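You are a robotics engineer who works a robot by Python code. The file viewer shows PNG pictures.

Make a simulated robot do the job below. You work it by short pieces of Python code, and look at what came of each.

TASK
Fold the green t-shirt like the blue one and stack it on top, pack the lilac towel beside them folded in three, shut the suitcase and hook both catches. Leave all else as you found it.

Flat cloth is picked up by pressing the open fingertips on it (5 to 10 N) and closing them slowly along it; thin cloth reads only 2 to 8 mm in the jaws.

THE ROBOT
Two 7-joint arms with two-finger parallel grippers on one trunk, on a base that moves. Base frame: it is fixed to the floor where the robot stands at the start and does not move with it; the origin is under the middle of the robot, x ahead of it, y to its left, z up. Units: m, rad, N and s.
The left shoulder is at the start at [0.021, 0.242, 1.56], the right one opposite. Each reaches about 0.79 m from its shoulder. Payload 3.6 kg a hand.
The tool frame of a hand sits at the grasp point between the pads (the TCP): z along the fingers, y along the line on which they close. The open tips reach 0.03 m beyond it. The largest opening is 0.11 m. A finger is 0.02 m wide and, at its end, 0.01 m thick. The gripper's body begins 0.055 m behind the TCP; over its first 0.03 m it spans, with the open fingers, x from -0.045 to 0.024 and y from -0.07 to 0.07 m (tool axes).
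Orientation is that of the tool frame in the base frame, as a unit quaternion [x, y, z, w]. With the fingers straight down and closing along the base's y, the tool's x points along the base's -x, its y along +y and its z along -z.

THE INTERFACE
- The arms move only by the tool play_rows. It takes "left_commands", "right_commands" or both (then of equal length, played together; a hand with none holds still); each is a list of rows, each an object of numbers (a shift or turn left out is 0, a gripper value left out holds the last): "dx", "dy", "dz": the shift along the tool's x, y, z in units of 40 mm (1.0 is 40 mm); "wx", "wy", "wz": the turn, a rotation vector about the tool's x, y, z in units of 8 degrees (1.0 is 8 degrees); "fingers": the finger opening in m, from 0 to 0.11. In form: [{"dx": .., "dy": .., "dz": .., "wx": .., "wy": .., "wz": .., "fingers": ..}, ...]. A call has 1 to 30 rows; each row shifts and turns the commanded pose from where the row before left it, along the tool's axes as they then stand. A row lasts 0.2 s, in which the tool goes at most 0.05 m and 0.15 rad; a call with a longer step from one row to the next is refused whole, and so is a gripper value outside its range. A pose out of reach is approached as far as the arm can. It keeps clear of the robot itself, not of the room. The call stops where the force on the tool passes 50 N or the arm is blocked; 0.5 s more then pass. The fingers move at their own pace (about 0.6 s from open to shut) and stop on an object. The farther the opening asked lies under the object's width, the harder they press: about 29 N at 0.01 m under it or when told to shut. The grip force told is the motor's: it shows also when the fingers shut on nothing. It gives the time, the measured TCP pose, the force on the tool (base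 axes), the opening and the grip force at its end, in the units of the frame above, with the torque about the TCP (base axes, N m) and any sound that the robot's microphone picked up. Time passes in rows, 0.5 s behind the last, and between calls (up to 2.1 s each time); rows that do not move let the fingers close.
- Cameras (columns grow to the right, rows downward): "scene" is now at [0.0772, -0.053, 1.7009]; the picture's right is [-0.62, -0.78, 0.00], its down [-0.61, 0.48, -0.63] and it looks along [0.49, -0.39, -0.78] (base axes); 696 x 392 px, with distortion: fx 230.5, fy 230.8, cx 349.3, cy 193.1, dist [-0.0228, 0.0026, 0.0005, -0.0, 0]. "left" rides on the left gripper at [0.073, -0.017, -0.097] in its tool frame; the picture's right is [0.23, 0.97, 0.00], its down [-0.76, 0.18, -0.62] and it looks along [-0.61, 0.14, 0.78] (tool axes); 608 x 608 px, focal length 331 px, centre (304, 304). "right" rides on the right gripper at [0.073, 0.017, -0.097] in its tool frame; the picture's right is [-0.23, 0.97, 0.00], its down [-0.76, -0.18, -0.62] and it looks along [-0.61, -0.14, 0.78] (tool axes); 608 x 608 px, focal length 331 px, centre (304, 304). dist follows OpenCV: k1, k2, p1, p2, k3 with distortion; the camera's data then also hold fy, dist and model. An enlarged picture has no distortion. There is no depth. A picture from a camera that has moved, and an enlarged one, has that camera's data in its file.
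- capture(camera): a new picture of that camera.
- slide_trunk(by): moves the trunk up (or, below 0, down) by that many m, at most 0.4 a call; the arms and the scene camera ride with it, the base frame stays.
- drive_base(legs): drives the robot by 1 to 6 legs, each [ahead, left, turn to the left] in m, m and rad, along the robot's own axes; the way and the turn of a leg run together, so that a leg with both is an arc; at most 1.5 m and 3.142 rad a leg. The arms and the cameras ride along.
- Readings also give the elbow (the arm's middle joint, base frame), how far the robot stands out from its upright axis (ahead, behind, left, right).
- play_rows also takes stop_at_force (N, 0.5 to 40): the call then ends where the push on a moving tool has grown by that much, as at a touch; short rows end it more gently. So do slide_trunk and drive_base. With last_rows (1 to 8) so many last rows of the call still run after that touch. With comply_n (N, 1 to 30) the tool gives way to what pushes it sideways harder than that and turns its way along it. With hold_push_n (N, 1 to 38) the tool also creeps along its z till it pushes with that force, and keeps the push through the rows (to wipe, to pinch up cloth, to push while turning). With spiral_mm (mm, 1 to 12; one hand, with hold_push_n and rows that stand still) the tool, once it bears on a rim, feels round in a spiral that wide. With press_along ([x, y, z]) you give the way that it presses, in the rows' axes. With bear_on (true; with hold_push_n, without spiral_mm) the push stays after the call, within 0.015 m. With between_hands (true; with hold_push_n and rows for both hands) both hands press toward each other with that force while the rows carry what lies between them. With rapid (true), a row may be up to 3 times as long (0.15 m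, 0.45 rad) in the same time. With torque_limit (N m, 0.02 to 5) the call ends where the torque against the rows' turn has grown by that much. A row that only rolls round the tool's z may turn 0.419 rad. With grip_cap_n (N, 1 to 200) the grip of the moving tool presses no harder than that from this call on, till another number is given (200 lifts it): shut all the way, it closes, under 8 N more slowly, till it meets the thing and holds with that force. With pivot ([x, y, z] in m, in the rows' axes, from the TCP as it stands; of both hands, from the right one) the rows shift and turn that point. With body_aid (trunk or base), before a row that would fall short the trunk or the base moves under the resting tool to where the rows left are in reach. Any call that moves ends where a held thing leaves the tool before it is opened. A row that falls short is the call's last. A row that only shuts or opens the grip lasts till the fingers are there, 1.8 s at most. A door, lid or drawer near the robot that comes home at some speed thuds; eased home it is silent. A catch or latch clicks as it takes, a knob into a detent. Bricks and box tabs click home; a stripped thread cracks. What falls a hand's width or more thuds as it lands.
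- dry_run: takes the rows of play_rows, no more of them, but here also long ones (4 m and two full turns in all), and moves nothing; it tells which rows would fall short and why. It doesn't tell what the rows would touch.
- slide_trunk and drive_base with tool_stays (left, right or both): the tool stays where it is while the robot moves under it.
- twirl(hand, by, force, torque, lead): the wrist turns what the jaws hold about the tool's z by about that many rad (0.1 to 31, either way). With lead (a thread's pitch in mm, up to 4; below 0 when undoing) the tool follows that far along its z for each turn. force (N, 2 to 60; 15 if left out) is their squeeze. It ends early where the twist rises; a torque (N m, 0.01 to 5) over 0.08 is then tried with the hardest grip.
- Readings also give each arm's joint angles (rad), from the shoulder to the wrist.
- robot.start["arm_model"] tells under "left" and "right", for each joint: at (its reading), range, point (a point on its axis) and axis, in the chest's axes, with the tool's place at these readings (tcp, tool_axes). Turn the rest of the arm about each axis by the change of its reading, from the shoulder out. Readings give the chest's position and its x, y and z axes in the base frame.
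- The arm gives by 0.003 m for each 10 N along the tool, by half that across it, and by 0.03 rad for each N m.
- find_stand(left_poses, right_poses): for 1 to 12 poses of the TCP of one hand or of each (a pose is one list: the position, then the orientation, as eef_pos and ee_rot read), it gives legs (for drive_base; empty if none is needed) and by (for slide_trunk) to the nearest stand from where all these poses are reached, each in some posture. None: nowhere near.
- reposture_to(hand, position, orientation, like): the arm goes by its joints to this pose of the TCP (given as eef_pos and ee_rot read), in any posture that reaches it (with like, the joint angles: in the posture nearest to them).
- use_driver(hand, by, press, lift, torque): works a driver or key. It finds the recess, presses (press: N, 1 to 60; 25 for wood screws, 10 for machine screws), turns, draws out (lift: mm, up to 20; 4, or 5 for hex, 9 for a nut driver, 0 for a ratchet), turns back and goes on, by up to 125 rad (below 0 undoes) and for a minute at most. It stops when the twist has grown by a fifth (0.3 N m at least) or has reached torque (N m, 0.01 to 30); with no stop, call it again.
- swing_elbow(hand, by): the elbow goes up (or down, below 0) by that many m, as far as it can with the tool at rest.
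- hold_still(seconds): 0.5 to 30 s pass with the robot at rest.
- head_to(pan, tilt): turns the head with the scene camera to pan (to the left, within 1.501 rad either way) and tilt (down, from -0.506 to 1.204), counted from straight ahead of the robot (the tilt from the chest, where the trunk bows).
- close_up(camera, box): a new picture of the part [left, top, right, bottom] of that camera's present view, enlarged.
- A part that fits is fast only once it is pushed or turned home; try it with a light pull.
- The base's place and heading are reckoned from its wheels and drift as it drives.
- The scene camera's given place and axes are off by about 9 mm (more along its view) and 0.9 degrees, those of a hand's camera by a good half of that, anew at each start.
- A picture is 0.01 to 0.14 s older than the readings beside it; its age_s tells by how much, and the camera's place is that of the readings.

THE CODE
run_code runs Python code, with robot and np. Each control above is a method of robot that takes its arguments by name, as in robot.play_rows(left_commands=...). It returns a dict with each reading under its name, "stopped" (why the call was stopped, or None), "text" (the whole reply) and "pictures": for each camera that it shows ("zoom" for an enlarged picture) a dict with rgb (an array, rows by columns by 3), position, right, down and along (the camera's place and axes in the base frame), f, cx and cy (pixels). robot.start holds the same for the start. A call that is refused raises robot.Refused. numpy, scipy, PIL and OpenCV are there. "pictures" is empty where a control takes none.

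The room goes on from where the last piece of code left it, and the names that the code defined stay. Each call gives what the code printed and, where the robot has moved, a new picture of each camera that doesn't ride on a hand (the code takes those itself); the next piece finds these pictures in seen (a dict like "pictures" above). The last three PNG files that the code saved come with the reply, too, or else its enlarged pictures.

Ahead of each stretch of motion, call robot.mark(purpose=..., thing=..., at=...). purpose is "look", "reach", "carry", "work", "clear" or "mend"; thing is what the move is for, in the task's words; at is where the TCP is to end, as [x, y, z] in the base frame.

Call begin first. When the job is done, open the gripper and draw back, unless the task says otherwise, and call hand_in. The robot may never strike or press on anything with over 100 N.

Request:
begin()

```text
The code runs in /workdir/runs/start0.
t: 0.0
left_eef_pos: [0.2832, -0.0539, 1.0445]
left_ee_rot: [-0.004, 1.0, 0.004, -0.002]
left_ft_force: [0.0, 0.0, 0.0]
left_wrist_torque: [0.0, 0.0, 0.0]
left_width: 0.1101
left_grip_force: 0.0
left_joint angles: [0.276, -0.119, -0.984, 1.302, 0.771, -1.895, 1.593]
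left_elbow: [0.119, 0.1809, 1.2692]
right_eef_pos: [0.2799, -0.383, 1.0052]
right_ee_rot: [-0.003, 1.0, 0.001, 0.003]
right_ft_force: [0.0, 0.0, 0.0]
right_wrist_torque: [0.0, 0.0, 0.0]
right_width: 0.1101
right_grip_force: 0.0
right_joint angles: [-0.059, 0.794, -0.49, 1.557, 1.098, -1.367, 0.737]
right_elbow: [0.0329, -0.4539, 1.3302]
trunk travel left (down, up): [-0.673, 0.09]
robot x, y, heading: [-0.0007, 0.0013, 0.002]
stands out: [0.34, 0.27, 0.3, 0.53]
chest position: [0.0009, -0.0004, 1.5596]
chest axes: [[1.0, 0.0, -0.0022], [0.0, 1.0, 0.0002], [0.0022, -0.0002, 1.0]]
head pan, tilt: [-0.674, 0.887]
at 0 s; pictures: scene
```

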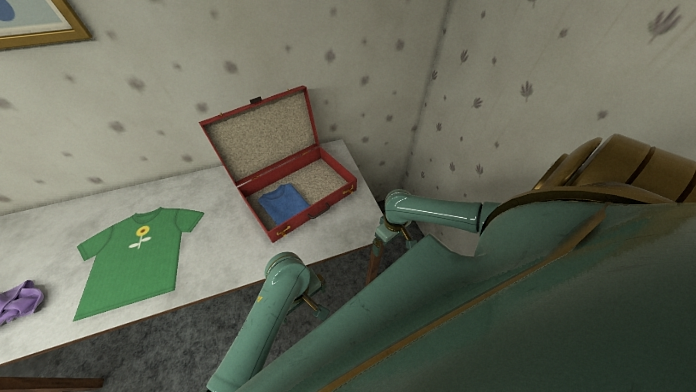

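```python
import json
from PIL import Image
s=robot.start
print(s.keys())
for k,v in s.items():
    if k not in('pictures','text'): print(k, v)
p=s['pictures']['scene']
print({k:v for k,v in p.items() if k!='rgb'})
r=robot.close_up(camera='scene',box=[180,70,380,260])
Image.fromarray(r['pictures']['zoom']['rgb']).save('z1.png')
print({k:v for k,v in r['pictures']['zoom'].items() if k!='rgb'}, r['pictures']['zoom']['rgb'].shape)
r=robot.close_up(camera='scene',box=[50,180,230,340])
Image.fromarray(r['pictures']['zoom']['rgb']).save('z2.png')
r=robot.close_up(camera='scene',box=[0,220,120,392])
Image.fromarray(r['pictures']['zoom']['rgb']).save('z3.png')
```

```text
dict_keys(['stopped', 'text', 't', 'left_eef_pos', 'left_ee_rot', 'left_ft_force', 'left_wrist_torque', 'left_width', 'left_grip_force', 'left_joint angles', 'left_elbow', 'right_eef_pos', 'right_ee_rot', 'right_ft_force', 'right_wrist_torque', 'right_width', 'right_grip_force', 'right_joint angles', 'right_elbow', 'trunk travel left (down, up)', 'robot x, y, heading', 'stands out', 'chest position', 'chest axes', 'head pan, tilt', 'pictures', 'arm_model'])
stopped None
t 0.0
left_eef_pos [0.2832, -0.0539, 1.0445]
left_ee_rot [-0.004, 1.0, 0.004, -0.002]
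left_ft_force [0.0, 0.0, 0.0]
left_wrist_torque [0.0, 0.0, 0.0]
left_width 0.1101
left_grip_force 0.0
left_joint angles [0.276, -0.119, -0.984, 1.302, 0.771, -1.895, 1.593]
left_elbow [0.119, 0.1809, 1.2692]
right_eef_pos [0.2799, -0.383, 1.0052]
right_ee_rot [-0.003, 1.0, 0.001, 0.003]
right_ft_force [0.0, 0.0, 0.0]
right_wrist_torque [0.0, 0.0, 0.0]
right_width 0.1101
right_grip_force 0.0
right_joint angles [-0.059, 0.794, -0.49, 1.557, 1.098, -1.367, 0.737]
right_elbow [0.0329, -0.4539, 1.3302]
trunk travel left (down, up) [-0.673, 0.09]
robot x, y, heading [-0.0007, 0.0013, 0.002]
stands out [0.34, 0.27, 0.3, 0.53]
chest position [0.0009, -0.0004, 1.5596]
chest axes [[1.0, 0.0, -0.0022], [0.0, 1.0, 0.0002], [0.0022, -0.0002, 1.0]]
head pan, tilt [-0.674, 0.887]
arm_model {'left': {'at': [0.27594, -0.11816, -0.98506, 1.30219, 0.77144, -1.89525, 1.59296], 'range': [[-1.15192, 2.96706], [-0.40143, 2.56563], [-2.56563, 2.56563], [0.03491, 2.51327], [-2.86234, 2.86234], [-2.86234, 2.86234], [-3.00197, 3.00197]], 'point': [[0.0197, 0.174, 0.0002], [0.0197, 0.242, 0.0002], [0.045, 0.231, -0.0892], [0.1189, 0.1811, -0.2907], [0.1741, 0.1077, -0.3211], [0.2835, -0.0546, -0.3244], [0.2834, -0.0543, -0.3794]], 'axis': [[0.0, -1.0, 0.0002], [0.9621, 0.0001, 0.2726], [-0.2707, 0.1181, 0.9554], [-0.8195, -0.549, -0.1644], [-0.5588, 0.8291, 0.017], [-0.8649, 0.01, 0.5018], [0.0019, -0.0059, 1.0]], 'slides': [False, False, False, False, False, False, False], 'tcp': [0.2831, -0.0535, -0.5144], 'tool_axes': [[-1.0, -0.0072, 0.0018], [-0.0071, 1.0, 0.0059], [-0.0019, 0.0059, -1.0]]}, 'right': {'at': [-0.05864, 0.79325, -0.48974, 1.55736, 1.09799, -1.36607, 0.73723], 'range': [[-1.15192, 2.96706], [-0.40143, 2.56563], [-2.56563, 2.56563], [0.03491, 2.51327], [-2.86234, 2.86234], [-2.86234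, 2.86234], [-3.00197, 3.00197]], 'point': [[0.0197, -0.1734, 0.0003], [0.0197, -0.2414, 0.0003], [0.0158, -0.3081, -0.0652], [0.032, -0.4542, -0.2294], [0.1098, -0.4456, -0.2861], [0.2784, -0.3828, -0.3636], [0.2788, -0.3828, -0.4186]], 'axis': [[0.0, -1.0, 0.0002], [-0.9983, 0.0, 0.0584], [-0.0409, -0.7128, -0.7001], [0.5063, -0.6189, 0.6005], [0.8608, 0.3203, -0.3956], [0.5897, -0.6368, -0.4967], [0.0076, 0.0015, -1.0]], 'slides': [False, False, False, False, False, False, False], 'tcp': [0.2798, -0.3825, -0.5536], 'tool_axes': [[-1.0, -0.006, -0.0076], [-0.006, 1.0, 0.0015], [0.0076, 0.0015, -1.0]]}}
{'position': array([ 0.0772, -0.053 ,  1.7009]), 'right': array([-0.6236, -0.7817,  0.    ]), 'down': array([-0.6061,  0.4836, -0.6315]), 'along': array([ 0.4936, -0.3938, -0.7754]), 'f': 230.5, 'cx': 349.3, 'cy': 193.1, 'fy': 230.8, 'dist': array([-0.0228,  0.0026,  0.0005, -0.    ,  0.    ]), 'model': 'radial', 'age_s': 0.08}
{'position': array([ 0.0772, -0.053 ,  1.7009]), 'right': array([-0.6236, -0.7817,  0.    ]), 'down': array([-0.6061,  0.4836, -0.6315]), 'along': array([ 0.4936, -0.3938, -0.7754]), 'f': 465.4, 'cx': 490.8, 'cy': 252.9, 'age_s': 0.08} (390, 696, 3)
at 0 s; pictures: z1.png, z2.png, z3.png
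```

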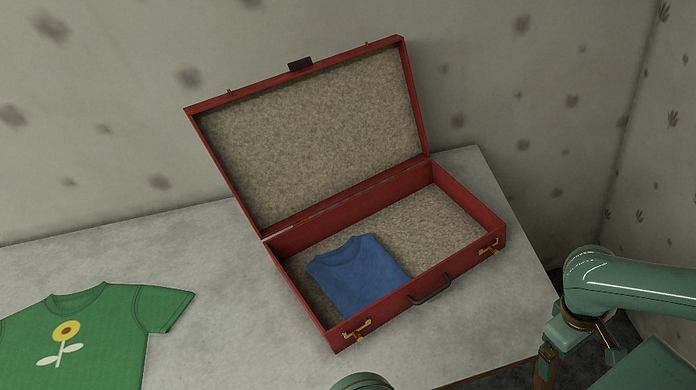

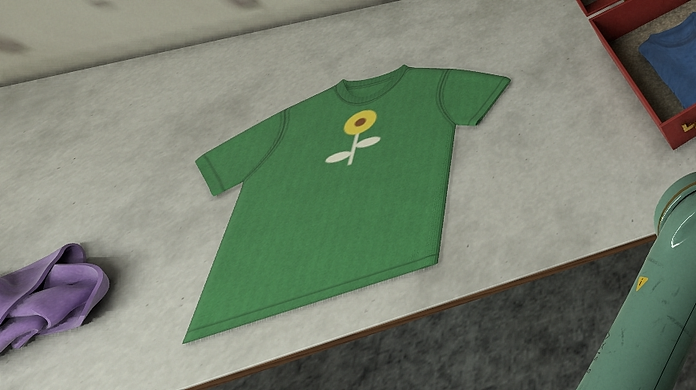

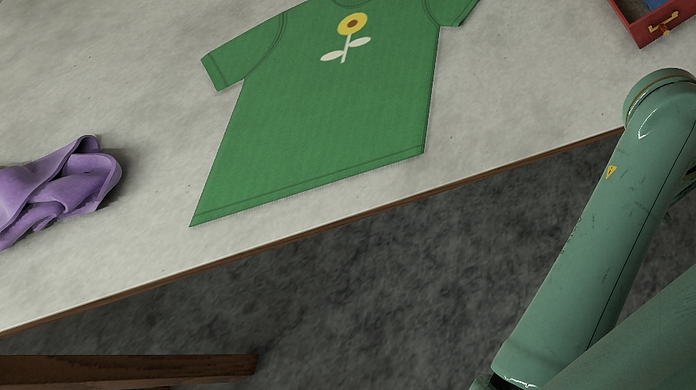

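```python
def save(r,name,cam='zoom'):
    p=r['pictures'][cam]; Image.fromarray(p['rgb']).save(name); return p
P={}
P['blue0']=save(robot.close_up(camera='scene',box=[240,170,330,240]),'z1.png')
P['c0']=save(robot.close_up(camera='scene',box=[260,210,320,250]),'z2.png')
P['c1']=save(robot.close_up(camera='scene',box=[305,170,365,220]),'z3.png')
```

```text
at 0 s; pictures: z1.png, z2.png, z3.png
```

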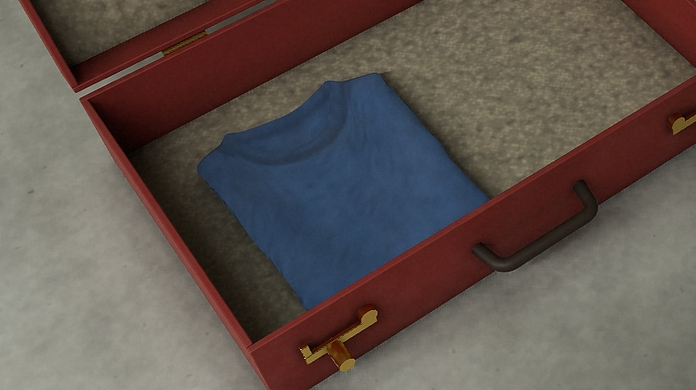

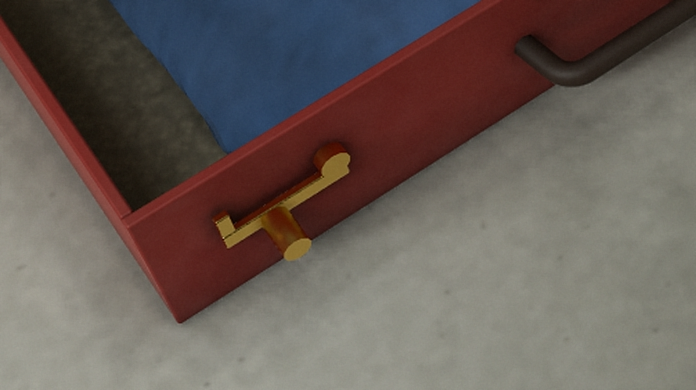

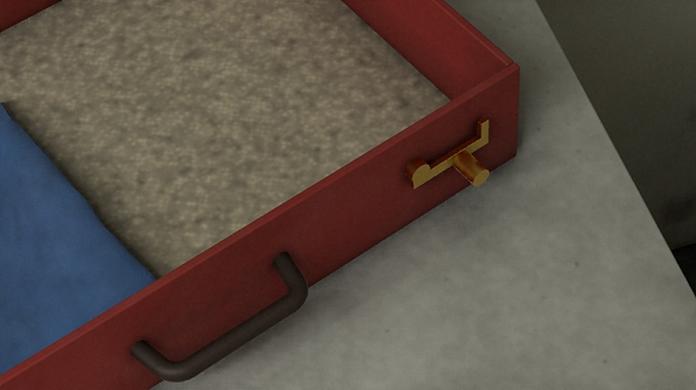

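```python
import cv2
from scipy.spatial.transform import Rotation as R
def ray(p,u,v):
    if 'dist' in p and p.get('dist') is not None:
        K=np.array([[p['f'],0,p['cx']],[0,p.get('fy',p['f']),p['cy']],[0,0,1]])
        xy=cv2.undistortPoints(np.array([[[u,v]]],float),K,np.array(p['dist'],float))[0,0]
    else:
        xy=((u-p['cx'])/p['f'],(v-p['cy'])/p['f'])
    d=np.array(p['right'])*xy[0]+np.array(p['down'])*xy[1]+np.array(p['along'])
    return np.array(p['position']),d/np.linalg.norm(d)
def onz(p,u,v,z):
    o,d=ray(p,u,v); return o+d*(z-o[2])/d[2]
def proj(p,X):
    X=np.atleast_2d(X).astype(float)-np.array(p['position'])
    c=np.stack([X@p['right'],X@p['down'],X@p['along']],1)
    if 'dist' in p and p.get('dist') is not None:
        K=np.array([[p['f'],0,p['cx']],[0,p.get('fy',p['f']),p['cy']],[0,0,1]])
        return cv2.projectPoints(c,np.zeros(3),np.zeros(3),K,np.array(p['dist'],float))[0][:,0]
    return np.stack([c[:,0]/c[:,2]*p['f']+p['cx'],c[:,1]/c[:,2]*p['f']+p['cy']],1)
def tri(*obs):
    A=np.zeros((3,3));b=np.zeros(3);rs=[]
    for p,u,v in obs:
        o,d=ray(p,u,v);M=np.eye(3)-np.outer(d,d);A+=M;b+=M@o;rs.append((o,M))
    X=np.linalg.solve(A,b)
    return X,[float(np.linalg.norm(M@(X-o))) for o,M in rs]
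np.set_printoptions(precision=4,suppress=True,linewidth=150)
P['s0']=robot.start['pictures']['scene']
robot.mark(purpose='look',thing='green t-shirt and lilac towel',at=[0.2832,-0.0539,1.0445])
r=robot.head_to(pan=0.3,tilt=0.887)
print(r['text'])
P['s1']=save(robot.capture(camera='scene'),'s1.png','scene')
print({k:v for k,v in P['s1'].items() if k!='rgb'})
```

```text
t: 1.6
left_eef_pos: [0.2832, -0.0539, 1.0445]
left_ee_rot: [-0.004, 1.0, 0.004, -0.002]
left_ft_force: [0.1, 0.0, 0.0]
left_wrist_torque: [0.0, 0.01, 0.01]
left_width: 0.1101
left_grip_force: 0.1
left_joint angles: [0.276, -0.119, -0.984, 1.302, 0.771, -1.895, 1.593]
left_elbow: [0.119, 0.1809, 1.2692]
right_eef_pos: [0.2799, -0.383, 1.0052]
right_ee_rot: [-0.003, 1.0, 0.001, 0.003]
right_ft_force: [0.0, 0.0, 0.0]
right_wrist_torque: [0.0, 0.01, 0.0]
right_width: 0.1101
right_grip_force: 0.1
right_joint angles: [-0.059, 0.794, -0.49, 1.557, 1.098, -1.367, 0.737]
right_elbow: [0.0329, -0.4539, 1.3302]
trunk travel left (down, up): [-0.673, 0.09]
robot x, y, heading: [-0.0007, 0.0013, 0.002]
stands out: [0.34, 0.27, 0.3, 0.53]
chest position: [0.0009, -0.0004, 1.5596]
chest axes: [[1.0, 0.0, -0.0022], [0.0, 1.0, 0.0002], [0.0022, -0.0002, 1.0]]
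head pan, tilt: [0.302, 0.887]
{'position': array([0.0918, 0.0247, 1.7009]), 'right': array([ 0.2971, -0.9549, -0.0003]), 'down': array([-0.7403, -0.2301, -0.6316]), 'along': array([ 0.603 ,  0.1878, -0.7753]), 'f': 230.5, 'cx': 349.3, 'cy': 193.1, 'fy': 230.8, 'dist': array([-0.0228,  0.0026,  0.0005, -0.    ,  0.    ]), 'model': 'radial', 'age_s': 0.096}
at 2 s; pictures: scene, s1.png
```

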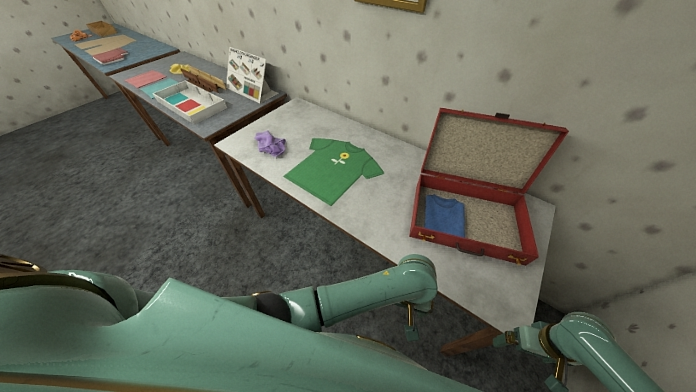

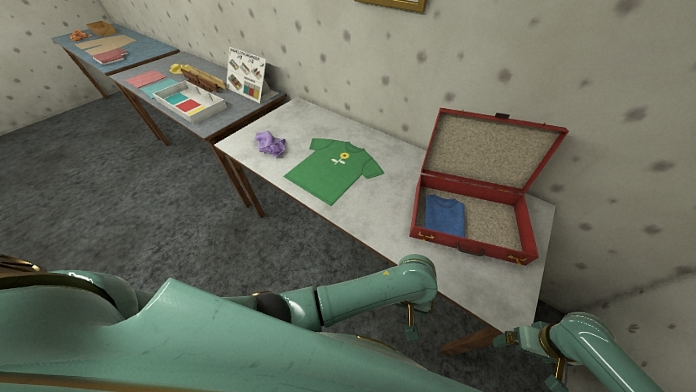

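```python
P['l0']=save(robot.capture(camera='left'),'l.png','left')
P['r0']=save(robot.capture(camera='right'),'r.png','right')
P['t1']=save(robot.close_up(camera='scene',box=[230,110,400,220]),'z1.png')
print({k:v for k,v in P['l0'].items() if k!='rgb'})
```

```text
{'position': array([ 0.2103, -0.0717,  1.142 ]), 'right': array([-0.2342,  0.9722,  0.0061]), 'down': array([0.7626, 0.1798, 0.6213]), 'along': array([ 0.603 ,  0.1501, -0.7835]), 'f': 331.2, 'cx': 304.0, 'cy': 304.0, 'age_s': 0.102}
at 2 s; pictures: l.png, r.png, z1.png
```

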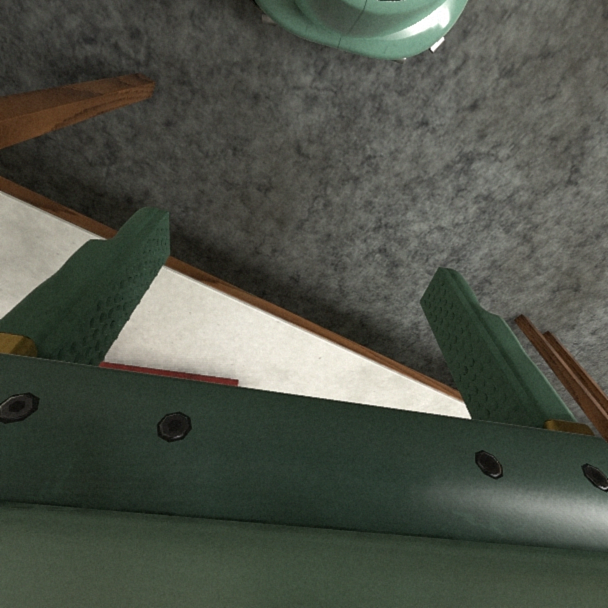

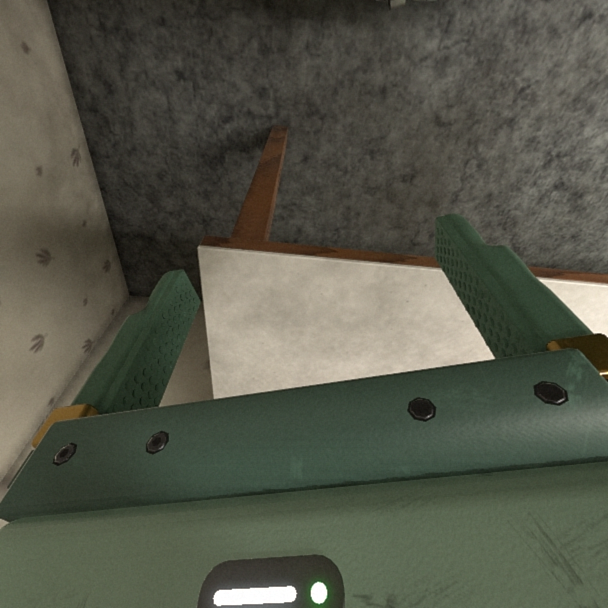

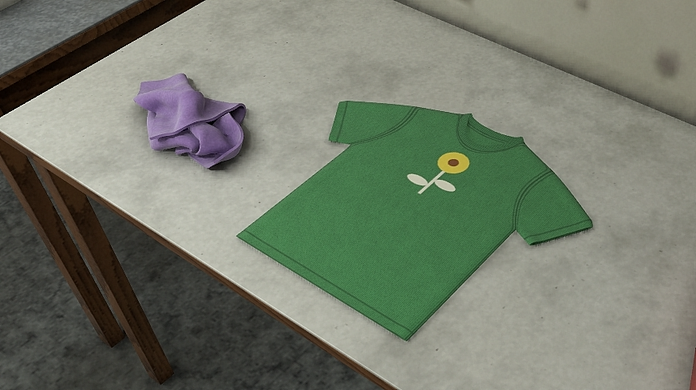

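```python
for z in (0.65,0.7,0.72,0.75,0.78,0.8,0.85):
    a=onz(P['s1'],215,146,z); b=onz(P['s1'],480,319,z)
    t=(b-a)/np.linalg.norm(b-a); n=np.array([-t[1],t[0],0])
    pts=[onz(P['r0'],198,245,z),onz(P['r0'],600,283,z),onz(P['l0'],0,191,z),onz(P['l0'],460,403,z)]
    print(z,a,b,np.degrees(np.arctan2(t[1],t[0])),[round(float((q-a)@n),3) for q in pts],pts[0])
def topview(p,z,x0,x1,y0,y1,res=0.002,grid=0.1):
    # image up = +x, left = +y
    xs=np.arange(x1,x0,-res); ys=np.arange(y1,y0,-res)
    X,Y=np.meshgrid(xs,ys,indexing='ij')
    uv=proj(p,np.stack([X.ravel(),Y.ravel(),np.full(X.size,z)],1)).reshape(X.shape+(2,)).astype(np.float32)
    im=cv2.remap(np.ascontiguousarray(p['rgb']),uv[...,0],uv[...,1],cv2.INTER_CUBIC)
    if grid:
        for x in np.arange(np.ceil(x0/grid)*grid,x1,grid):
            i=int(round((x1-x)/res)); cv2.line(im,(0,i),(8,i),(255,255,0),1); cv2.putText(im,'%.2f'%x,(10,i+4),0,0.4,(255,255,0),1)
            for y in np.arange(np.ceil(y0/grid)*grid,y1,grid):
                j=int(round((y1-y)/res)); cv2.drawMarker(im,(j,i),(255,255,0),cv2.MARKER_CROSS,5,1)
        for y in np.arange(np.ceil(y0/grid)*grid,y1,grid):
            j=int(round((y1-y)/res)); cv2.putText(im,'%.2f'%y,(j-14,12),0,0.4,(255,255,0),1)
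    return im
Image.fromarray(topview(P['s1'],0.75,0.1,1.6,-0.9,1.3)).save('top.png')
```

```text
0.65 [1.0383 1.3224 0.65  ] [ 0.4328 -0.4313  0.65  ] -109.05005428139043 [0.03, 0.03, 0.06, 0.057] [ 0.413  -0.5798  0.65  ]
0.7 [0.9933 1.2606 0.7   ] [ 0.4166 -0.4096  0.7   ] -109.05005428139043 [0.023, 0.023, 0.043, 0.04] [ 0.3902 -0.5564  0.7   ]
0.72 [0.9753 1.2359 0.72  ] [ 0.4101 -0.4009  0.72  ] -109.05005428139043 [0.02, 0.02, 0.037, 0.034] [ 0.3811 -0.547   0.72  ]
0.75 [0.9483 1.1989 0.75  ] [ 0.4003 -0.3879  0.75  ] -109.05005428139043 [0.016, 0.016, 0.026, 0.024] [ 0.3674 -0.5329  0.75  ]
0.78 [0.9212 1.1619 0.78  ] [ 0.3906 -0.3749  0.78  ] -109.05005428139043 [0.012, 0.012, 0.016, 0.014] [ 0.3538 -0.5188  0.78  ]
0.8 [0.9032 1.1372 0.8   ] [ 0.3841 -0.3662  0.8   ] -109.05005428139043 [0.009, 0.009, 0.009, 0.007] [ 0.3446 -0.5094  0.8   ]
0.85 [0.8582 1.0754 0.85  ] [ 0.3679 -0.3445  0.85  ] -109.05005428139043 [0.003, 0.003, -0.008, -0.01] [ 0.3218 -0.486   0.85  ]
at 2 s; pictures: top.png
```

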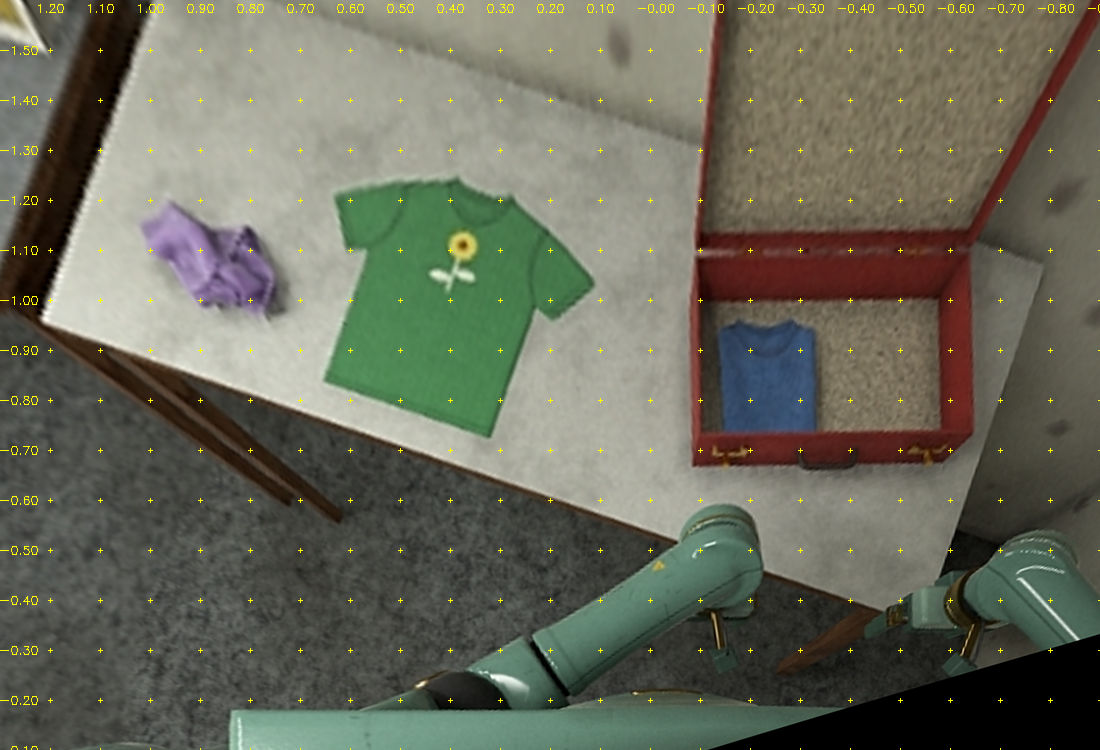

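```python
import time
def zoom(cam,c,w,name=None):
    if cam=='scene': h=w*392/696
    else: h=w
    r=robot.close_up(camera=cam,box=[c[0]-w/2,c[1]-h/2,c[0]+w/2,c[1]+h/2])
    p=r['pictures']['zoom']
    if name: Image.fromarray(p['rgb']).save(name)
    return p
P['b1']=zoom('scene',(447,214),100,'z1.png')
P['tw1']=zoom('scene',(270,144),70,'z2.png')
P['su1']=zoom('scene',(490,185),300,'z3.png')
```

```text
at 2 s; pictures: z1.png, z2.png, z3.png
```

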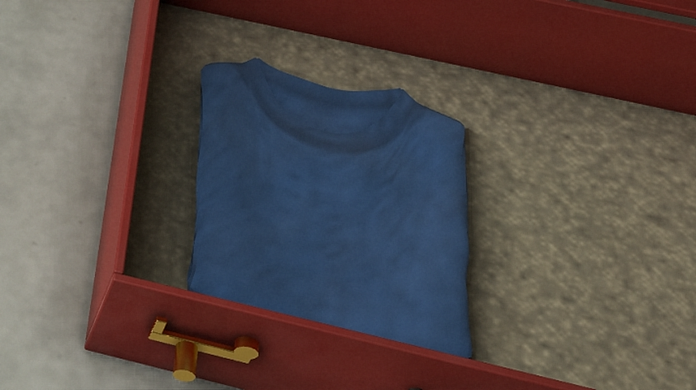

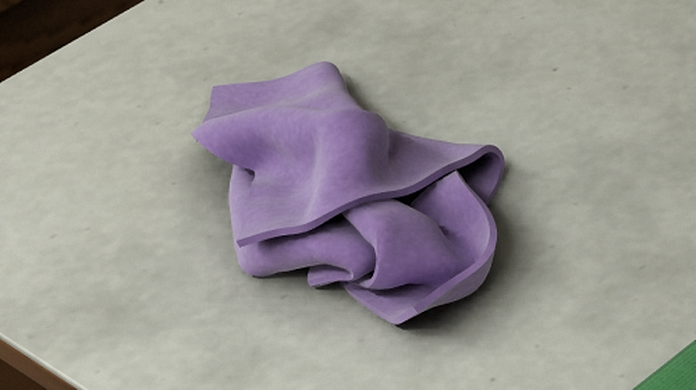

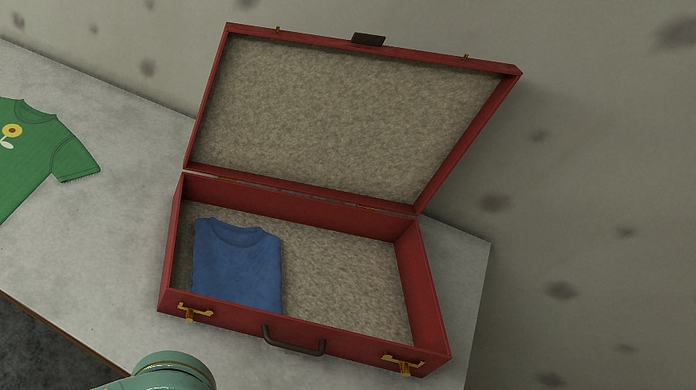

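```python
ZT=0.82
p=P['su1']
b=onz(p,157,311,ZT); print('front-left bottom',b)
b2=onz(p,421,377,ZT); print('front-right bottom',b2)
for h in (0.07,0.08,0.09,0.1,0.11):
    print(h,[onz(p,u,v,ZT+h) for u,v in ((164,287),(452,356),(417,215),(183,171))])
p=P['b1']
print('blue',[onz(p,u,v,ZT+0.02) for u,v in ((202,68),(256,58),(405,90),(465,126),(189,288),(471,356))])
p=P['t1']
G={k:onz(p,u,v,ZT) for k,(u,v) in dict(hemL=(237,236),hemR=(408,340),pitL=(352,144),pitR=(516,230),slLb=(329,141),slLt=(341,101),slRb=(531,245),slRt=(593,226),shL=(419,106),shR=(553,171),nkL=(469,113),nkR=(523,138)).items()}
for k,v in G.items(): print(k,v)
print('table',onz(P['s1'],215,146,ZT),onz(P['s1'],296,98,ZT),onz(P['s1'],555,205,ZT),onz(P['r0'],198,245,ZT))
print(robot.find_stand(left_poses=[[0.75,0.55,0.84,0,1,0,0]],right_poses=[[0.75,0.25,0.84,0,1,0,0]]))
```

```text
front-left bottom [ 0.6245 -0.0788  0.82  ]
front-right bottom [ 0.6321 -0.5395  0.82  ]
0.07 [array([ 0.635 , -0.0759,  0.89  ]), array([ 0.6437, -0.5499,  0.89  ]), array([ 0.9577, -0.5443,  0.89  ]), array([ 0.942 , -0.0771,  0.89  ])]
0.08 [array([ 0.6284, -0.0747,  0.9   ]), array([ 0.6369, -0.5428,  0.9   ]), array([ 0.947 , -0.5373,  0.9   ]), array([ 0.9315, -0.0758,  0.9   ])]
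0.09 [array([ 0.6217, -0.0734,  0.91  ]), array([ 0.6301, -0.5357,  0.91  ]), array([ 0.9363, -0.5303,  0.91  ]), array([ 0.921 , -0.0746,  0.91  ])]
0.1 [array([ 0.615 , -0.0722,  0.92  ]), array([ 0.6233, -0.5286,  0.92  ]), array([ 0.9256, -0.5232,  0.92  ]), array([ 0.9105, -0.0733,  0.92  ])]
0.11 [array([ 0.6083, -0.0709,  0.93  ]), array([ 0.6165, -0.5215,  0.93  ]), array([ 0.915 , -0.5162,  0.93  ]), array([ 0.9   , -0.0721,  0.93  ])]
blue [array([ 0.8556, -0.1233,  0.84  ]), array([ 0.876 , -0.1585,  0.84  ]), array([ 0.8774, -0.2585,  0.84  ]), array([ 0.8574, -0.2978,  0.84  ]), array([ 0.6741, -0.1322,  0.84  ]), array([ 0.6768, -0.3004,  0.84  ])]
hemL [0.7812 0.603  0.82  ]
hemR [0.6771 0.2941 0.82  ]
pitL [1.0253 0.5195 0.82  ]
pitR [0.9165 0.2093 0.82  ]
slLb [1.021  0.5589 0.82  ]
slLt [1.1251 0.5816 0.82  ]
slRb [0.8936 0.1801 0.82  ]
slRt [0.9589 0.1007 0.82  ]
shL [1.1524 0.4473 0.82  ]
shR [1.0599 0.1869 0.82  ]
nkL [1.1598 0.359  0.82  ]
nkR [1.1238 0.2536 0.82  ]
table [0.8852 1.1125 0.82  ] [1.5341 0.8913 0.82  ] [ 1.0008 -0.7283  0.82  ] [ 0.3355 -0.5     0.82  ]
{'stopped': None, 'text': 'legs: [[0.3, 0.225, 0.0]]\nby: -0.4', 'legs': [[0.3, 0.225, 0.0]], 'by': -0.4, 'pictures': {}}
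at 2 s; pictures: scene
```

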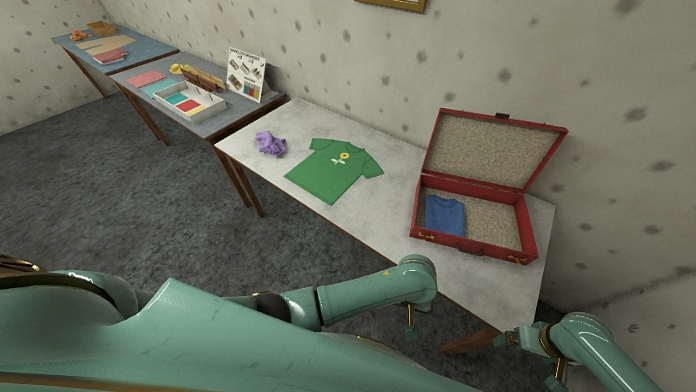

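```python
AM=robot.start['arm_model']
def fk(side,q):
    m=AM[side]; Rm=np.eye(3); t=np.zeros(3); pts=[];axs=[]
    for i in range(7):
        a=np.array(m['axis'][i]);a=a/np.linalg.norm(a); p=np.array(m['point'][i])
        pts.append(Rm@p+t); axs.append(Rm@a)
        Ri=R.from_rotvec(a*(q[i]-m['at'][i])).as_matrix()
        t=Rm@(p-Ri@p)+t; Rm=Rm@Ri
    T=R.from_matrix(np.array(m['tool_axes']).T).as_matrix()
    return Rm@np.array(m['tcp'])+t, Rm@T, np.array(pts), np.array(axs)
S=dict(robot.start)
def upd(r):
    for k,v in r.items():
        if k not in('pictures',): S[k]=v
    return r
def pose(side): return np.array(S[side+'_eef_pos']),R.from_quat(S[side+'_ee_rot'])
def row(p0,r0,p1,r1,f=None):
    d=r0.inv().apply(p1-p0)/0.04; w=(r0.inv()*r1).as_rotvec()/np.radians(8)
    o=dict(dx=float(d[0]),dy=float(d[1]),dz=float(d[2]),wx=float(w[0]),wy=float(w[1]),wz=float(w[2]))
    if f is not None:o['fingers']=float(f)
    return o
DOWN=R.from_quat([0,1,0,0])
p0,r0=pose('left')
for x in (0.5,0.55,0.6,0.65,0.7,0.75,0.8,0.85):
    r=robot.dry_run(left_commands=[row(p0,r0,np.array([x,0.2,0.85]),DOWN)])
    print(x,r['text'])
    print('   ',robot.find_stand(left_poses=[[x,0.2,0.85,0,1,0,0]])['text'].replace('\n',' '))
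```

```text
0.5 left hand would fall short: row 1 (row 1: the arm is stretched; short by 0.165 m and 0.0 rad; the last pose is in reach with the trunk moved by -0.25 m; with body_aid the robot looks for a place from which the rows are in reach)
    legs: [] by: -0.4
0.55 left hand would fall short: row 1 (row 1: the arm is stretched; short by 0.209 m and 0.0 rad; the last pose is in reach with the trunk moved by -0.3 m; with body_aid the robot looks for a place from which the rows are in reach)
    legs: [] by: -0.4
0.6 left hand would fall short: row 1 (row 1: the arm is stretched; short by 0.252 m and 0.0 rad; the last pose is in reach with the trunk moved by -0.35 m; with body_aid the robot looks for a place from which the rows are in reach)
    legs: [] by: -0.5
0.65 left hand would fall short: row 1 (row 1: the arm is stretched; short by 0.297 m and 0.0 rad; the last pose is in reach with the trunk moved by -0.45 m; with body_aid the robot looks for a place from which the rows are in reach)
    legs: [[0.075, 0.0, 0.0]] by: -0.5
0.7 left hand would fall short: row 1 (row 1: the arm is stretched; short by 0.343 m and 0.0 rad; the last pose is in reach with the trunk moved by -0.55 m; with body_aid the robot looks for a place from which the rows are in reach)
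    legs: [[0.15, 0.0, 0.0]] by: -0.4
0.75 left hand would fall short: row 1 (row 1: the arm is stretched; short by 0.388 m and 0.0 rad; the last pose is in reach with the trunk moved by -0.6 m; with body_aid the robot looks for a place from which the rows are in reach)
    legs: [[0.15, 0.0, 0.0]] by: -0.5
0.8 left hand would fall short: row 1 (row 1: the arm is stretched; short by 0.433 m and 0.0 rad; no clear posture reaches the last pose from here; it does with the base 0.3 m ahead and 0.0 to the left and the trunk moved by -0.3; with body_aid the robot looks for a place from which the rows are in reach)
    legs: [[0.225, 0.0, 0.0]] by: -0.5
0.85 left hand would fall short: row 1 (row 1: the arm is stretched; short by 0.48 m and 0.0 rad; no clear posture reaches the last pose from here; it does with the base 0.3 m ahead and 0.0 to the left and the trunk moved by -0.3; with body_aid the robot looks for a place from which the rows are in reach)
    legs: [[0.3, 0.0, 0.0]] by: -0.4
at 2 s; pictures: scene
```

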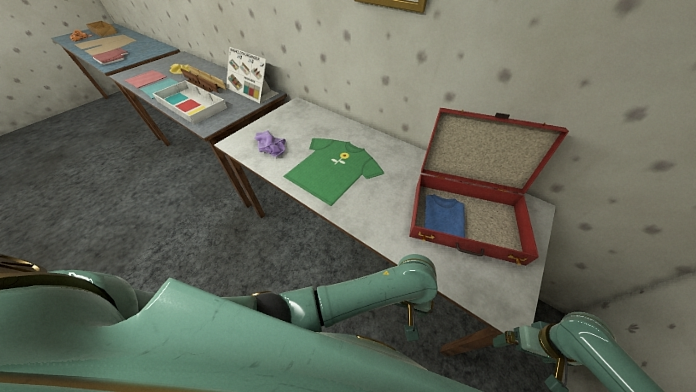

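```python
P['g1']=zoom('scene',(333,172),130)
robot.mark(purpose='reach',thing='green t-shirt',at=[0.2832,-0.0539,1.0445])
r=upd(robot.slide_trunk(by=-0.32,tool_stays='both'))
print(r['text'])
P['s2']=save(robot.capture(camera='scene'),'s.png','scene')
P['l2']=save(robot.capture(camera='left'),'l.png','left')
P['r2']=save(robot.capture(camera='right'),'r.png','right')
```

```text
t: 2.1
left_eef_pos: [0.2832, -0.0539, 1.0445]
left_ee_rot: [-0.004, 1.0, 0.004, -0.002]
left_ft_force: [0.1, -0.1, 0.0]
left_wrist_torque: [0.01, 0.01, 0.0]
left_width: 0.1101
left_grip_force: 0.0
left_joint angles: [0.276, -0.119, -0.984, 1.302, 0.771, -1.895, 1.593]
left_elbow: [0.119, 0.1809, 1.2692]
left hand out of reach, approached as far as the arm can: row 1
right_eef_pos: [0.2799, -0.383, 1.0052]
right_ee_rot: [-0.003, 1.0, 0.001, 0.003]
right_ft_force: [0.0, 0.0, -0.1]
right_wrist_torque: [-0.01, 0.01, -0.01]
right_width: 0.1101
right_grip_force: 0.0
right_joint angles: [-0.059, 0.794, -0.49, 1.557, 1.098, -1.367, 0.737]
right_elbow: [0.0329, -0.4539, 1.3302]
trunk travel left (down, up): [-0.673, 0.09]
robot x, y, heading: [-0.0007, 0.0013, 0.002]
stands out: [0.34, 0.27, 0.3, 0.53]
chest position: [0.0009, -0.0004, 1.5596]
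chest axes: [[1.0, 0.0, -0.0022], [0.0, 1.0, 0.0002], [0.0022, -0.0002, 1.0]]
head pan, tilt: [0.302, 0.887]
at 2 s; pictures: scene, s.png, l.png, r.png
```

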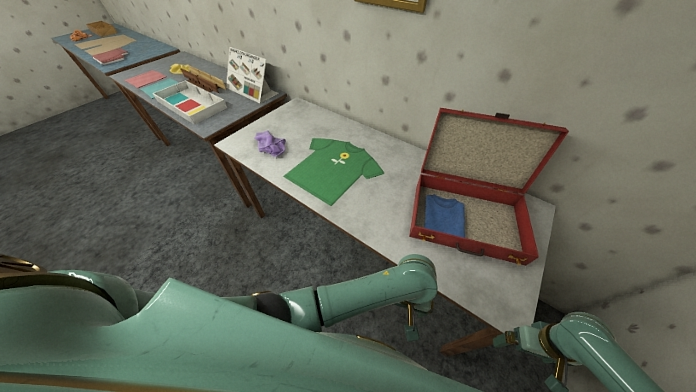

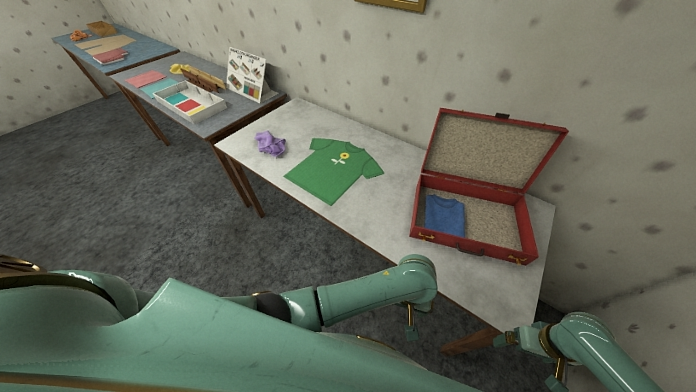

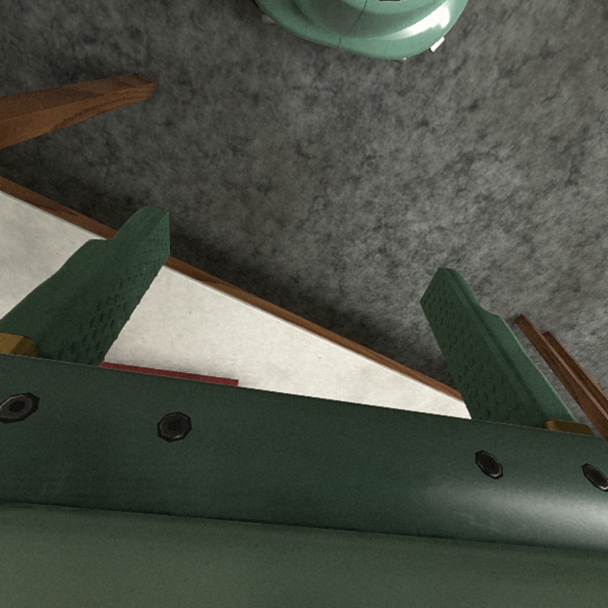

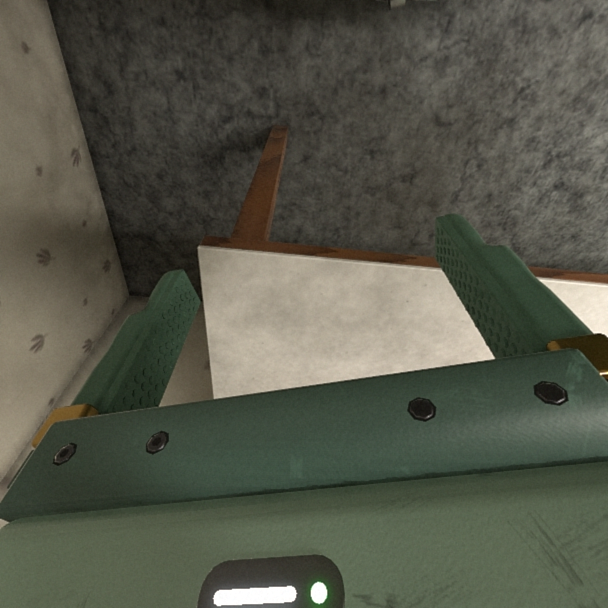

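```python
from scipy.optimize import least_squares
def ik(side,pos,rot,q0,w=0.01,qref=None):
    m=AM[side]; lo=np.array(m['range'])[:,0]+0.03; hi=np.array(m['range'])[:,1]-0.03
    qref=np.array(q0 if qref is None else qref)
    Rt=rot.as_matrix()
    def f(q):
        p,Rm,_,_=fk(side,q)
        return np.concatenate([(p-pos),0.2*R.from_matrix(Rt.T@Rm).as_rotvec(),w*0.1*(q-qref)])
    s=least_squares(f,np.clip(q0,lo+1e-4,hi-1e-4),bounds=(lo,hi))
    e=f(s.x); return s.x,float(np.linalg.norm(e[:6]))
TH=np.radians(-19.0)
U=np.array([np.cos(TH),np.sin(TH),0]); V=np.array([-np.sin(TH),np.cos(TH),0]); O=np.array([0.3355,-0.5,0]); Z=np.array([0,0,1.])
def T(u,v,z): return O+u*U+v*V+z*Z
def uv(p): p=np.array(p); return np.array([(p-O)@U,(p-O)@V,p[2]])
def ori(yaw,tilt=0,roll=0):
    # yaw about base z (deg), tilt: fingers lean forward (deg), roll: fingers lean to the left (deg)
    return R.from_euler('z',yaw,degrees=True)*R.from_euler('y',-tilt,degrees=True)*R.from_euler('x',roll,degrees=True)*DOWN
print(ori(0,20).apply([0,0,1]),ori(0,0,20).apply([0,0,1]))
for k,v in G.items(): print(k,uv(v))
def reachd(side,c,pos,rot,head=0):
    sh=c+R.from_euler('z',head,degrees=True).apply([0.02,0.242 if side=='left' else -0.242,0])
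    return np.linalg.norm(pos-0.19*rot.apply([0,0,1])-sh)
for d in (0.2,0.24):
  for dv in (0.05,0.1,0.15):
    c=T(-d,1.025+dv,1.56-0.35)
    print(d,dv,c,[round(reachd('right',c,T(0.46,1.025+s,0.85),ori(-19,20)),3) for s in(-.086,.086)],[round(reachd('left',c,T(0.085,1.025+s,0.85),ori(-19,0)),3) for s in(-.086,.086)])
q=np.array(AM['left']['at']); q[3]=0.25
for a in (0.035,0.2,0.4,0.6,0.8,1.0):
    q[3]=a; _,_,pts,_=fk('left',q); print(a,np.linalg.norm(pts[5]-pts[1]))
```

```text
[ 0.342   0.     -0.9397] [ 0.      0.342  -0.9397]
hemL [0.0623 1.188  0.82  ]
hemR [0.0645 0.8621 0.82  ]
pitL [0.3203 1.1886 0.82  ]
pitR [0.3184 0.8598 0.82  ]
slLb [0.3034 1.2244 0.82  ]
slLt [0.3945 1.2798 0.82  ]
slRb [0.3063 0.8248 0.82  ]
slRt [0.3939 0.771  0.82  ]
shL [0.464  1.1616 0.82  ]
shR [0.4613 0.8853 0.82  ]
nkL [0.4997 1.0805 0.82  ]
nkR [0.5    0.9692 0.82  ]
0.2 0.05 [0.4964 0.5815 1.21  ] [np.float64(0.536), np.float64(0.589)] [np.float64(0.535), np.float64(0.433)]
0.2 0.1 [0.5127 0.6288 1.21  ] [np.float64(0.531), np.float64(0.569)] [np.float64(0.57), np.float64(0.458)]
0.2 0.15 [0.5289 0.6761 1.21  ] [np.float64(0.53), np.float64(0.553)] [np.float64(0.608), np.float64(0.487)]
0.24 0.05 [0.4586 0.5946 1.21  ] [np.float64(0.574), np.float64(0.623)] [np.float64(0.561), np.float64(0.466)]
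0.24 0.1 [0.4748 0.6418 1.21  ] [np.float64(0.568), np.float64(0.604)] [np.float64(0.595), np.float64(0.489)]
0.24 0.15 [0.4911 0.6891 1.21  ] [np.float64(0.567), np.float64(0.589)] [np.float64(0.632), np.float64(0.516)]
0.035 0.600873887927189
0.2 0.6027754562558192
0.4 0.5995927150747081
0.6 0.5904286635491837
0.8 0.5753753240666389
1.0 0.5545839227114112
at 2 s; pictures: none, as the robot has not moved
```

```python
from scipy.spatial.transform import Slerp
def mkrows(paths,step=0.04,astep=0.13,start=None):
    """paths: {side:[(pos,rot,fingers or None),...]} equal counts; rows are synchronised per segment"""
    sides=list(paths); cur={s:(start[s] if start else pose(s)) for s in sides}
    fcur={s:S[s+'_width'] for s in sides}
    out={s:[] for s in sides}
    for k in range(len(paths[sides[0]])):
        n=1
        for s in sides:
            w=paths[s][k]; p1=np.array(w[0],float); r1=w[1] if w[1] is not None else cur[s][1]
            st=w[3] if len(w)>3 else step
            n=max(n,int(np.ceil(np.linalg.norm(p1-cur[s][0])/st-1e-6)),int(np.ceil((cur[s][1].inv()*r1).magnitude()/astep-1e-6)))
        for s in sides:
            w=paths[s][k]; p1=np.array(w[0],float); r1=w[1] if w[1] is not None else cur[s][1]; f=w[2] if len(w)>2 else None
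            p0,r0=cur[s]; dr=(r0.inv()*r1).as_rotvec(); pp,rp=p0,r0
            for i in range(1,n+1):
                pn=p0+(p1-p0)*i/n; rn=r0*R.from_rotvec(dr*i/n)
                out[s].append(row(pp,rp,pn,rn,f)); pp,rp=pn,rn
            cur[s]=(p1,r1)
    return {s+'_commands':out[s] for s in sides}
def brief(r):
    keep=[l for l in r['text'].split('\n') if not any(l.startswith(k) for k in('chest axes','head pan','trunk travel','left_wrist','right_wrist'))]
    print('\n'.join(keep)); 
    if r.get('stopped'): print('STOPPED:',r['stopped'])
def dry(paths,**k):
    rows=mkrows(paths,**k); n=len(next(iter(rows.values())))
    if n>30:
        k=dict(k); k['step']=0.15;k['astep']=0.4
        rows=mkrows({s:[w[:3] for w in paths[s]] for s in paths},**k)
    t=robot.dry_run(**rows)['text']; print('rows',n,'|',t); return t
def go(paths,step=0.04,astep=0.13,quiet=False,start=None,**k):
    rows=mkrows(paths,step,astep,start); n=len(next(iter(rows.values())))
    nch=int(np.ceil(n/30)); m=int(np.ceil(n/nch))
    for i in range(0,n,m):
        r=upd(robot.play_rows(**{a:b[i:i+m] for a,b in rows.items()},**k))
        if r.get('stopped') or 'out of reach' in r['text']: break
    if not quiet: brief(r)
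    return r
pa={'left':[([0.36,0.27,1.35],ori(-19),0.05)],'right':[([0.42,-0.30,1.35],ori(-19,10),0.05)]}
dry(pa)
```

```text
rows 12 | every row is in reach
at 2 s; pictures: scene
```

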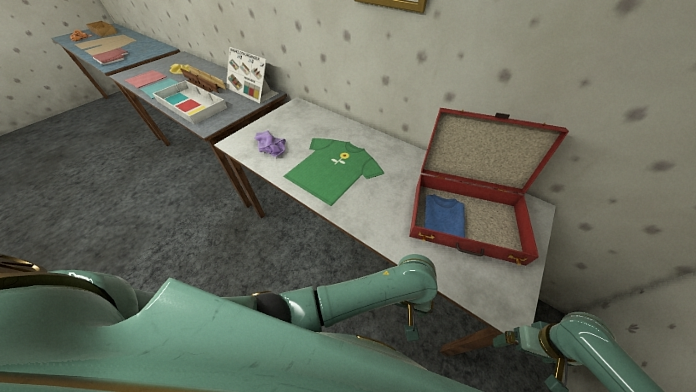

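```python
robot.mark(purpose='reach',thing='green t-shirt',at=[0.42,-0.30,1.0])
r=go(pa)
P['r3']=save(robot.capture(camera='right'),'r.png','right')
P['l3']=save(robot.capture(camera='left'),'l.png','left')
r=upd(robot.slide_trunk(by=-0.35)); print(r['text'])
P['s4']=save(robot.capture(camera='scene'),'s.png','scene')
P['l4']=robot.capture(camera='left')['pictures']['left']
P['r4']=robot.capture(camera='right')['pictures']['right']
```

```text
t: 5.1
left_eef_pos: [0.3601, 0.2694, 1.3506]
left_ee_rot: [0.165, 0.986, -0.003, 0.0]
left_ft_force: [0.0, 0.0, -0.1]
left_width: 0.0498
left_grip_force: 0.0
left_joint angles: [0.895, 0.962, -0.817, 2.135, 2.283, -2.442, 1.602]
left_elbow: [0.186, 0.4851, 1.453]
right_eef_pos: [0.4204, -0.3009, 1.3494]
right_ee_rot: [0.164, 0.983, -0.015, 0.087]
right_ft_force: [-0.3, 0.8, 0.0]
right_width: 0.0498
right_grip_force: 0.1
right_joint angles: [0.838, 0.901, -0.709, 2.009, 2.009, -2.416, 2.046]
right_elbow: [0.1903, -0.474, 1.4369]
left joints allow a turn about the tool's z of: [4.887, -1.571]
right joints allow a turn about the tool's z of: [1.047, -5.236]
robot x, y, heading: [-0.0007, 0.0013, 0.002]
stands out: [0.46, 0.27, 0.56, 0.55]
chest position: [0.0013, -0.0008, 1.5604]
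t: 9.7
left_eef_pos: [0.3603, 0.2702, 1.001]
left_ee_rot: [0.164, 0.986, 0.0, 0.002]
left_ft_force: [0.1, 0.0, 0.0]
left_wrist_torque: [0.0, 0.0, 0.0]
left_width: 0.0498
left_grip_force: 0.0
left_joint angles: [1.395, 1.166, -1.292, 2.314, 2.155, -2.023, 1.471]
left_elbow: [0.2101, 0.5171, 1.1711]
right_eef_pos: [0.42, -0.3001, 1.0008]
right_ee_rot: [0.163, 0.983, -0.016, 0.087]
right_ft_force: [-0.3, 0.0, 0.0]
right_wrist_torque: [0.01, -0.03, 0.0]
right_width: 0.0498
right_grip_force: 0.1
right_joint angles: [1.312, 1.152, -1.192, 2.194, 1.95, -2.005, 1.984]
right_elbow: [0.21, -0.5159, 1.1609]
trunk travel left (down, up): [-0.323, 0.44]
robot x, y, heading: [-0.0007, 0.0013, 0.002]
stands out: [0.46, 0.27, 0.58, 0.59]
chest position: [0.0462, 0.0001, 1.21]
chest axes: [[0.9918, 0.0, -0.1276], [0.0, 1.0, 0.0], [0.1276, 0.0, 0.9918]]
head pan, tilt: [0.302, 0.887]
at 10 s; pictures: scene, r.png, l.png, s.png
```

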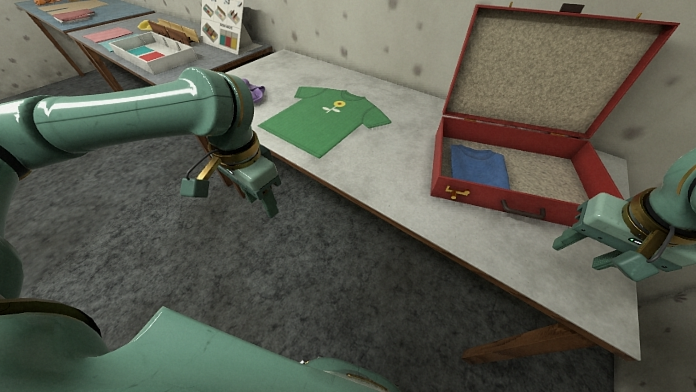

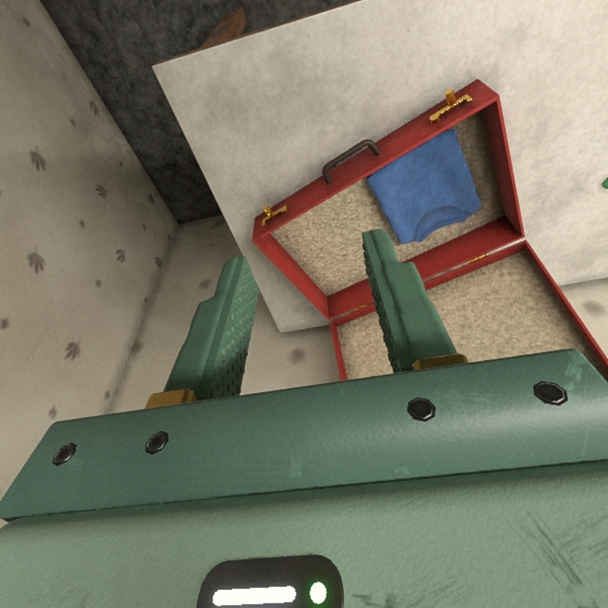

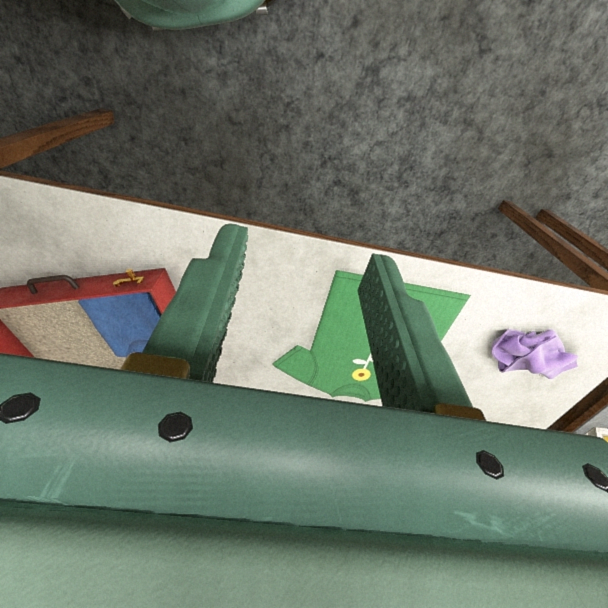

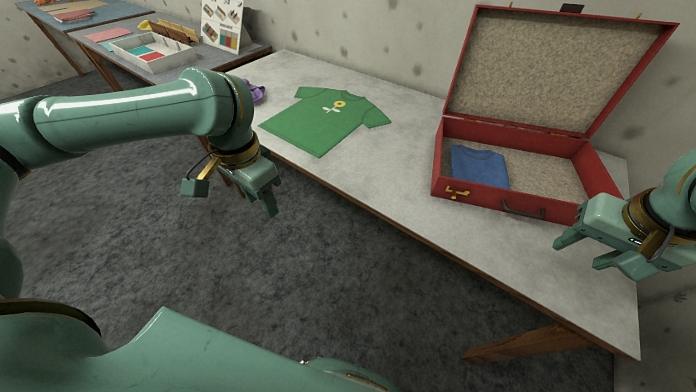

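```python
print({k:v for k,v in P['s4'].items() if k!='rgb'})
for z in (0.1,0.3,0.5,0.7,0.82,1.0): print(z,onz(P['s4'],345,359,z),onz(P['s4'],165,307,z),onz(P['s4'],280,355,z))
P['g4']=zoom('scene',(325,122),150,'z1.png')
P['su4']=zoom('scene',(555,120),420,'z2.png')
zoom('scene',(340,360),150,'z3.png');
```

```text
{'position': array([0.1501, 0.025 , 1.349 ]), 'right': array([ 0.2972, -0.9548, -0.0001]), 'down': array([-0.7404, -0.2304, -0.6315]), 'along': array([ 0.6029,  0.1878, -0.7754]), 'f': 230.5, 'cx': 349.3, 'cy': 193.1, 'fy': 230.8, 'dist': array([-0.0228,  0.0026,  0.0005, -0.    ,  0.    ]), 'model': 'radial', 'age_s': 0.099}
0.1 [0.2104 0.0639 0.1   ] [0.1376 0.9964 0.1   ] [0.1369 0.3464 0.1   ]
0.3 [0.2008 0.0577 0.3   ] [0.1396 0.8409 0.3   ] [0.139  0.2949 0.3   ]
0.5 [0.1911 0.0515 0.5   ] [0.1416 0.6853 0.5   ] [0.1411 0.2435 0.5   ]
0.7 [0.1814 0.0452 0.7   ] [0.1436 0.5298 0.7   ] [0.1432 0.192  0.7   ]
0.82 [0.1756 0.0415 0.82  ] [0.1448 0.4364 0.82  ] [0.1445 0.1611 0.82  ]
1.0 [0.167  0.0359 1.    ] [0.1466 0.2964 1.    ] [0.1464 0.1148 1.    ]
Traceback (most recent call last):
  File "code13", line 5, in <module>
    P['su4']=zoom('scene',(555,120),420,'z2.png')
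             ~~~~^^^^^^^^^^^^^^^^^^^^^^^^^^^^^^^^
  File "code6", line 7, in zoom
    r=robot.close_up(camera=cam,box=[c[0]-w/2,c[1]-h/2,c[0]+w/2,c[1]+h/2])
Refused: 765.0 is not a number from 0 to 696
at 10 s; pictures: z1.png
```

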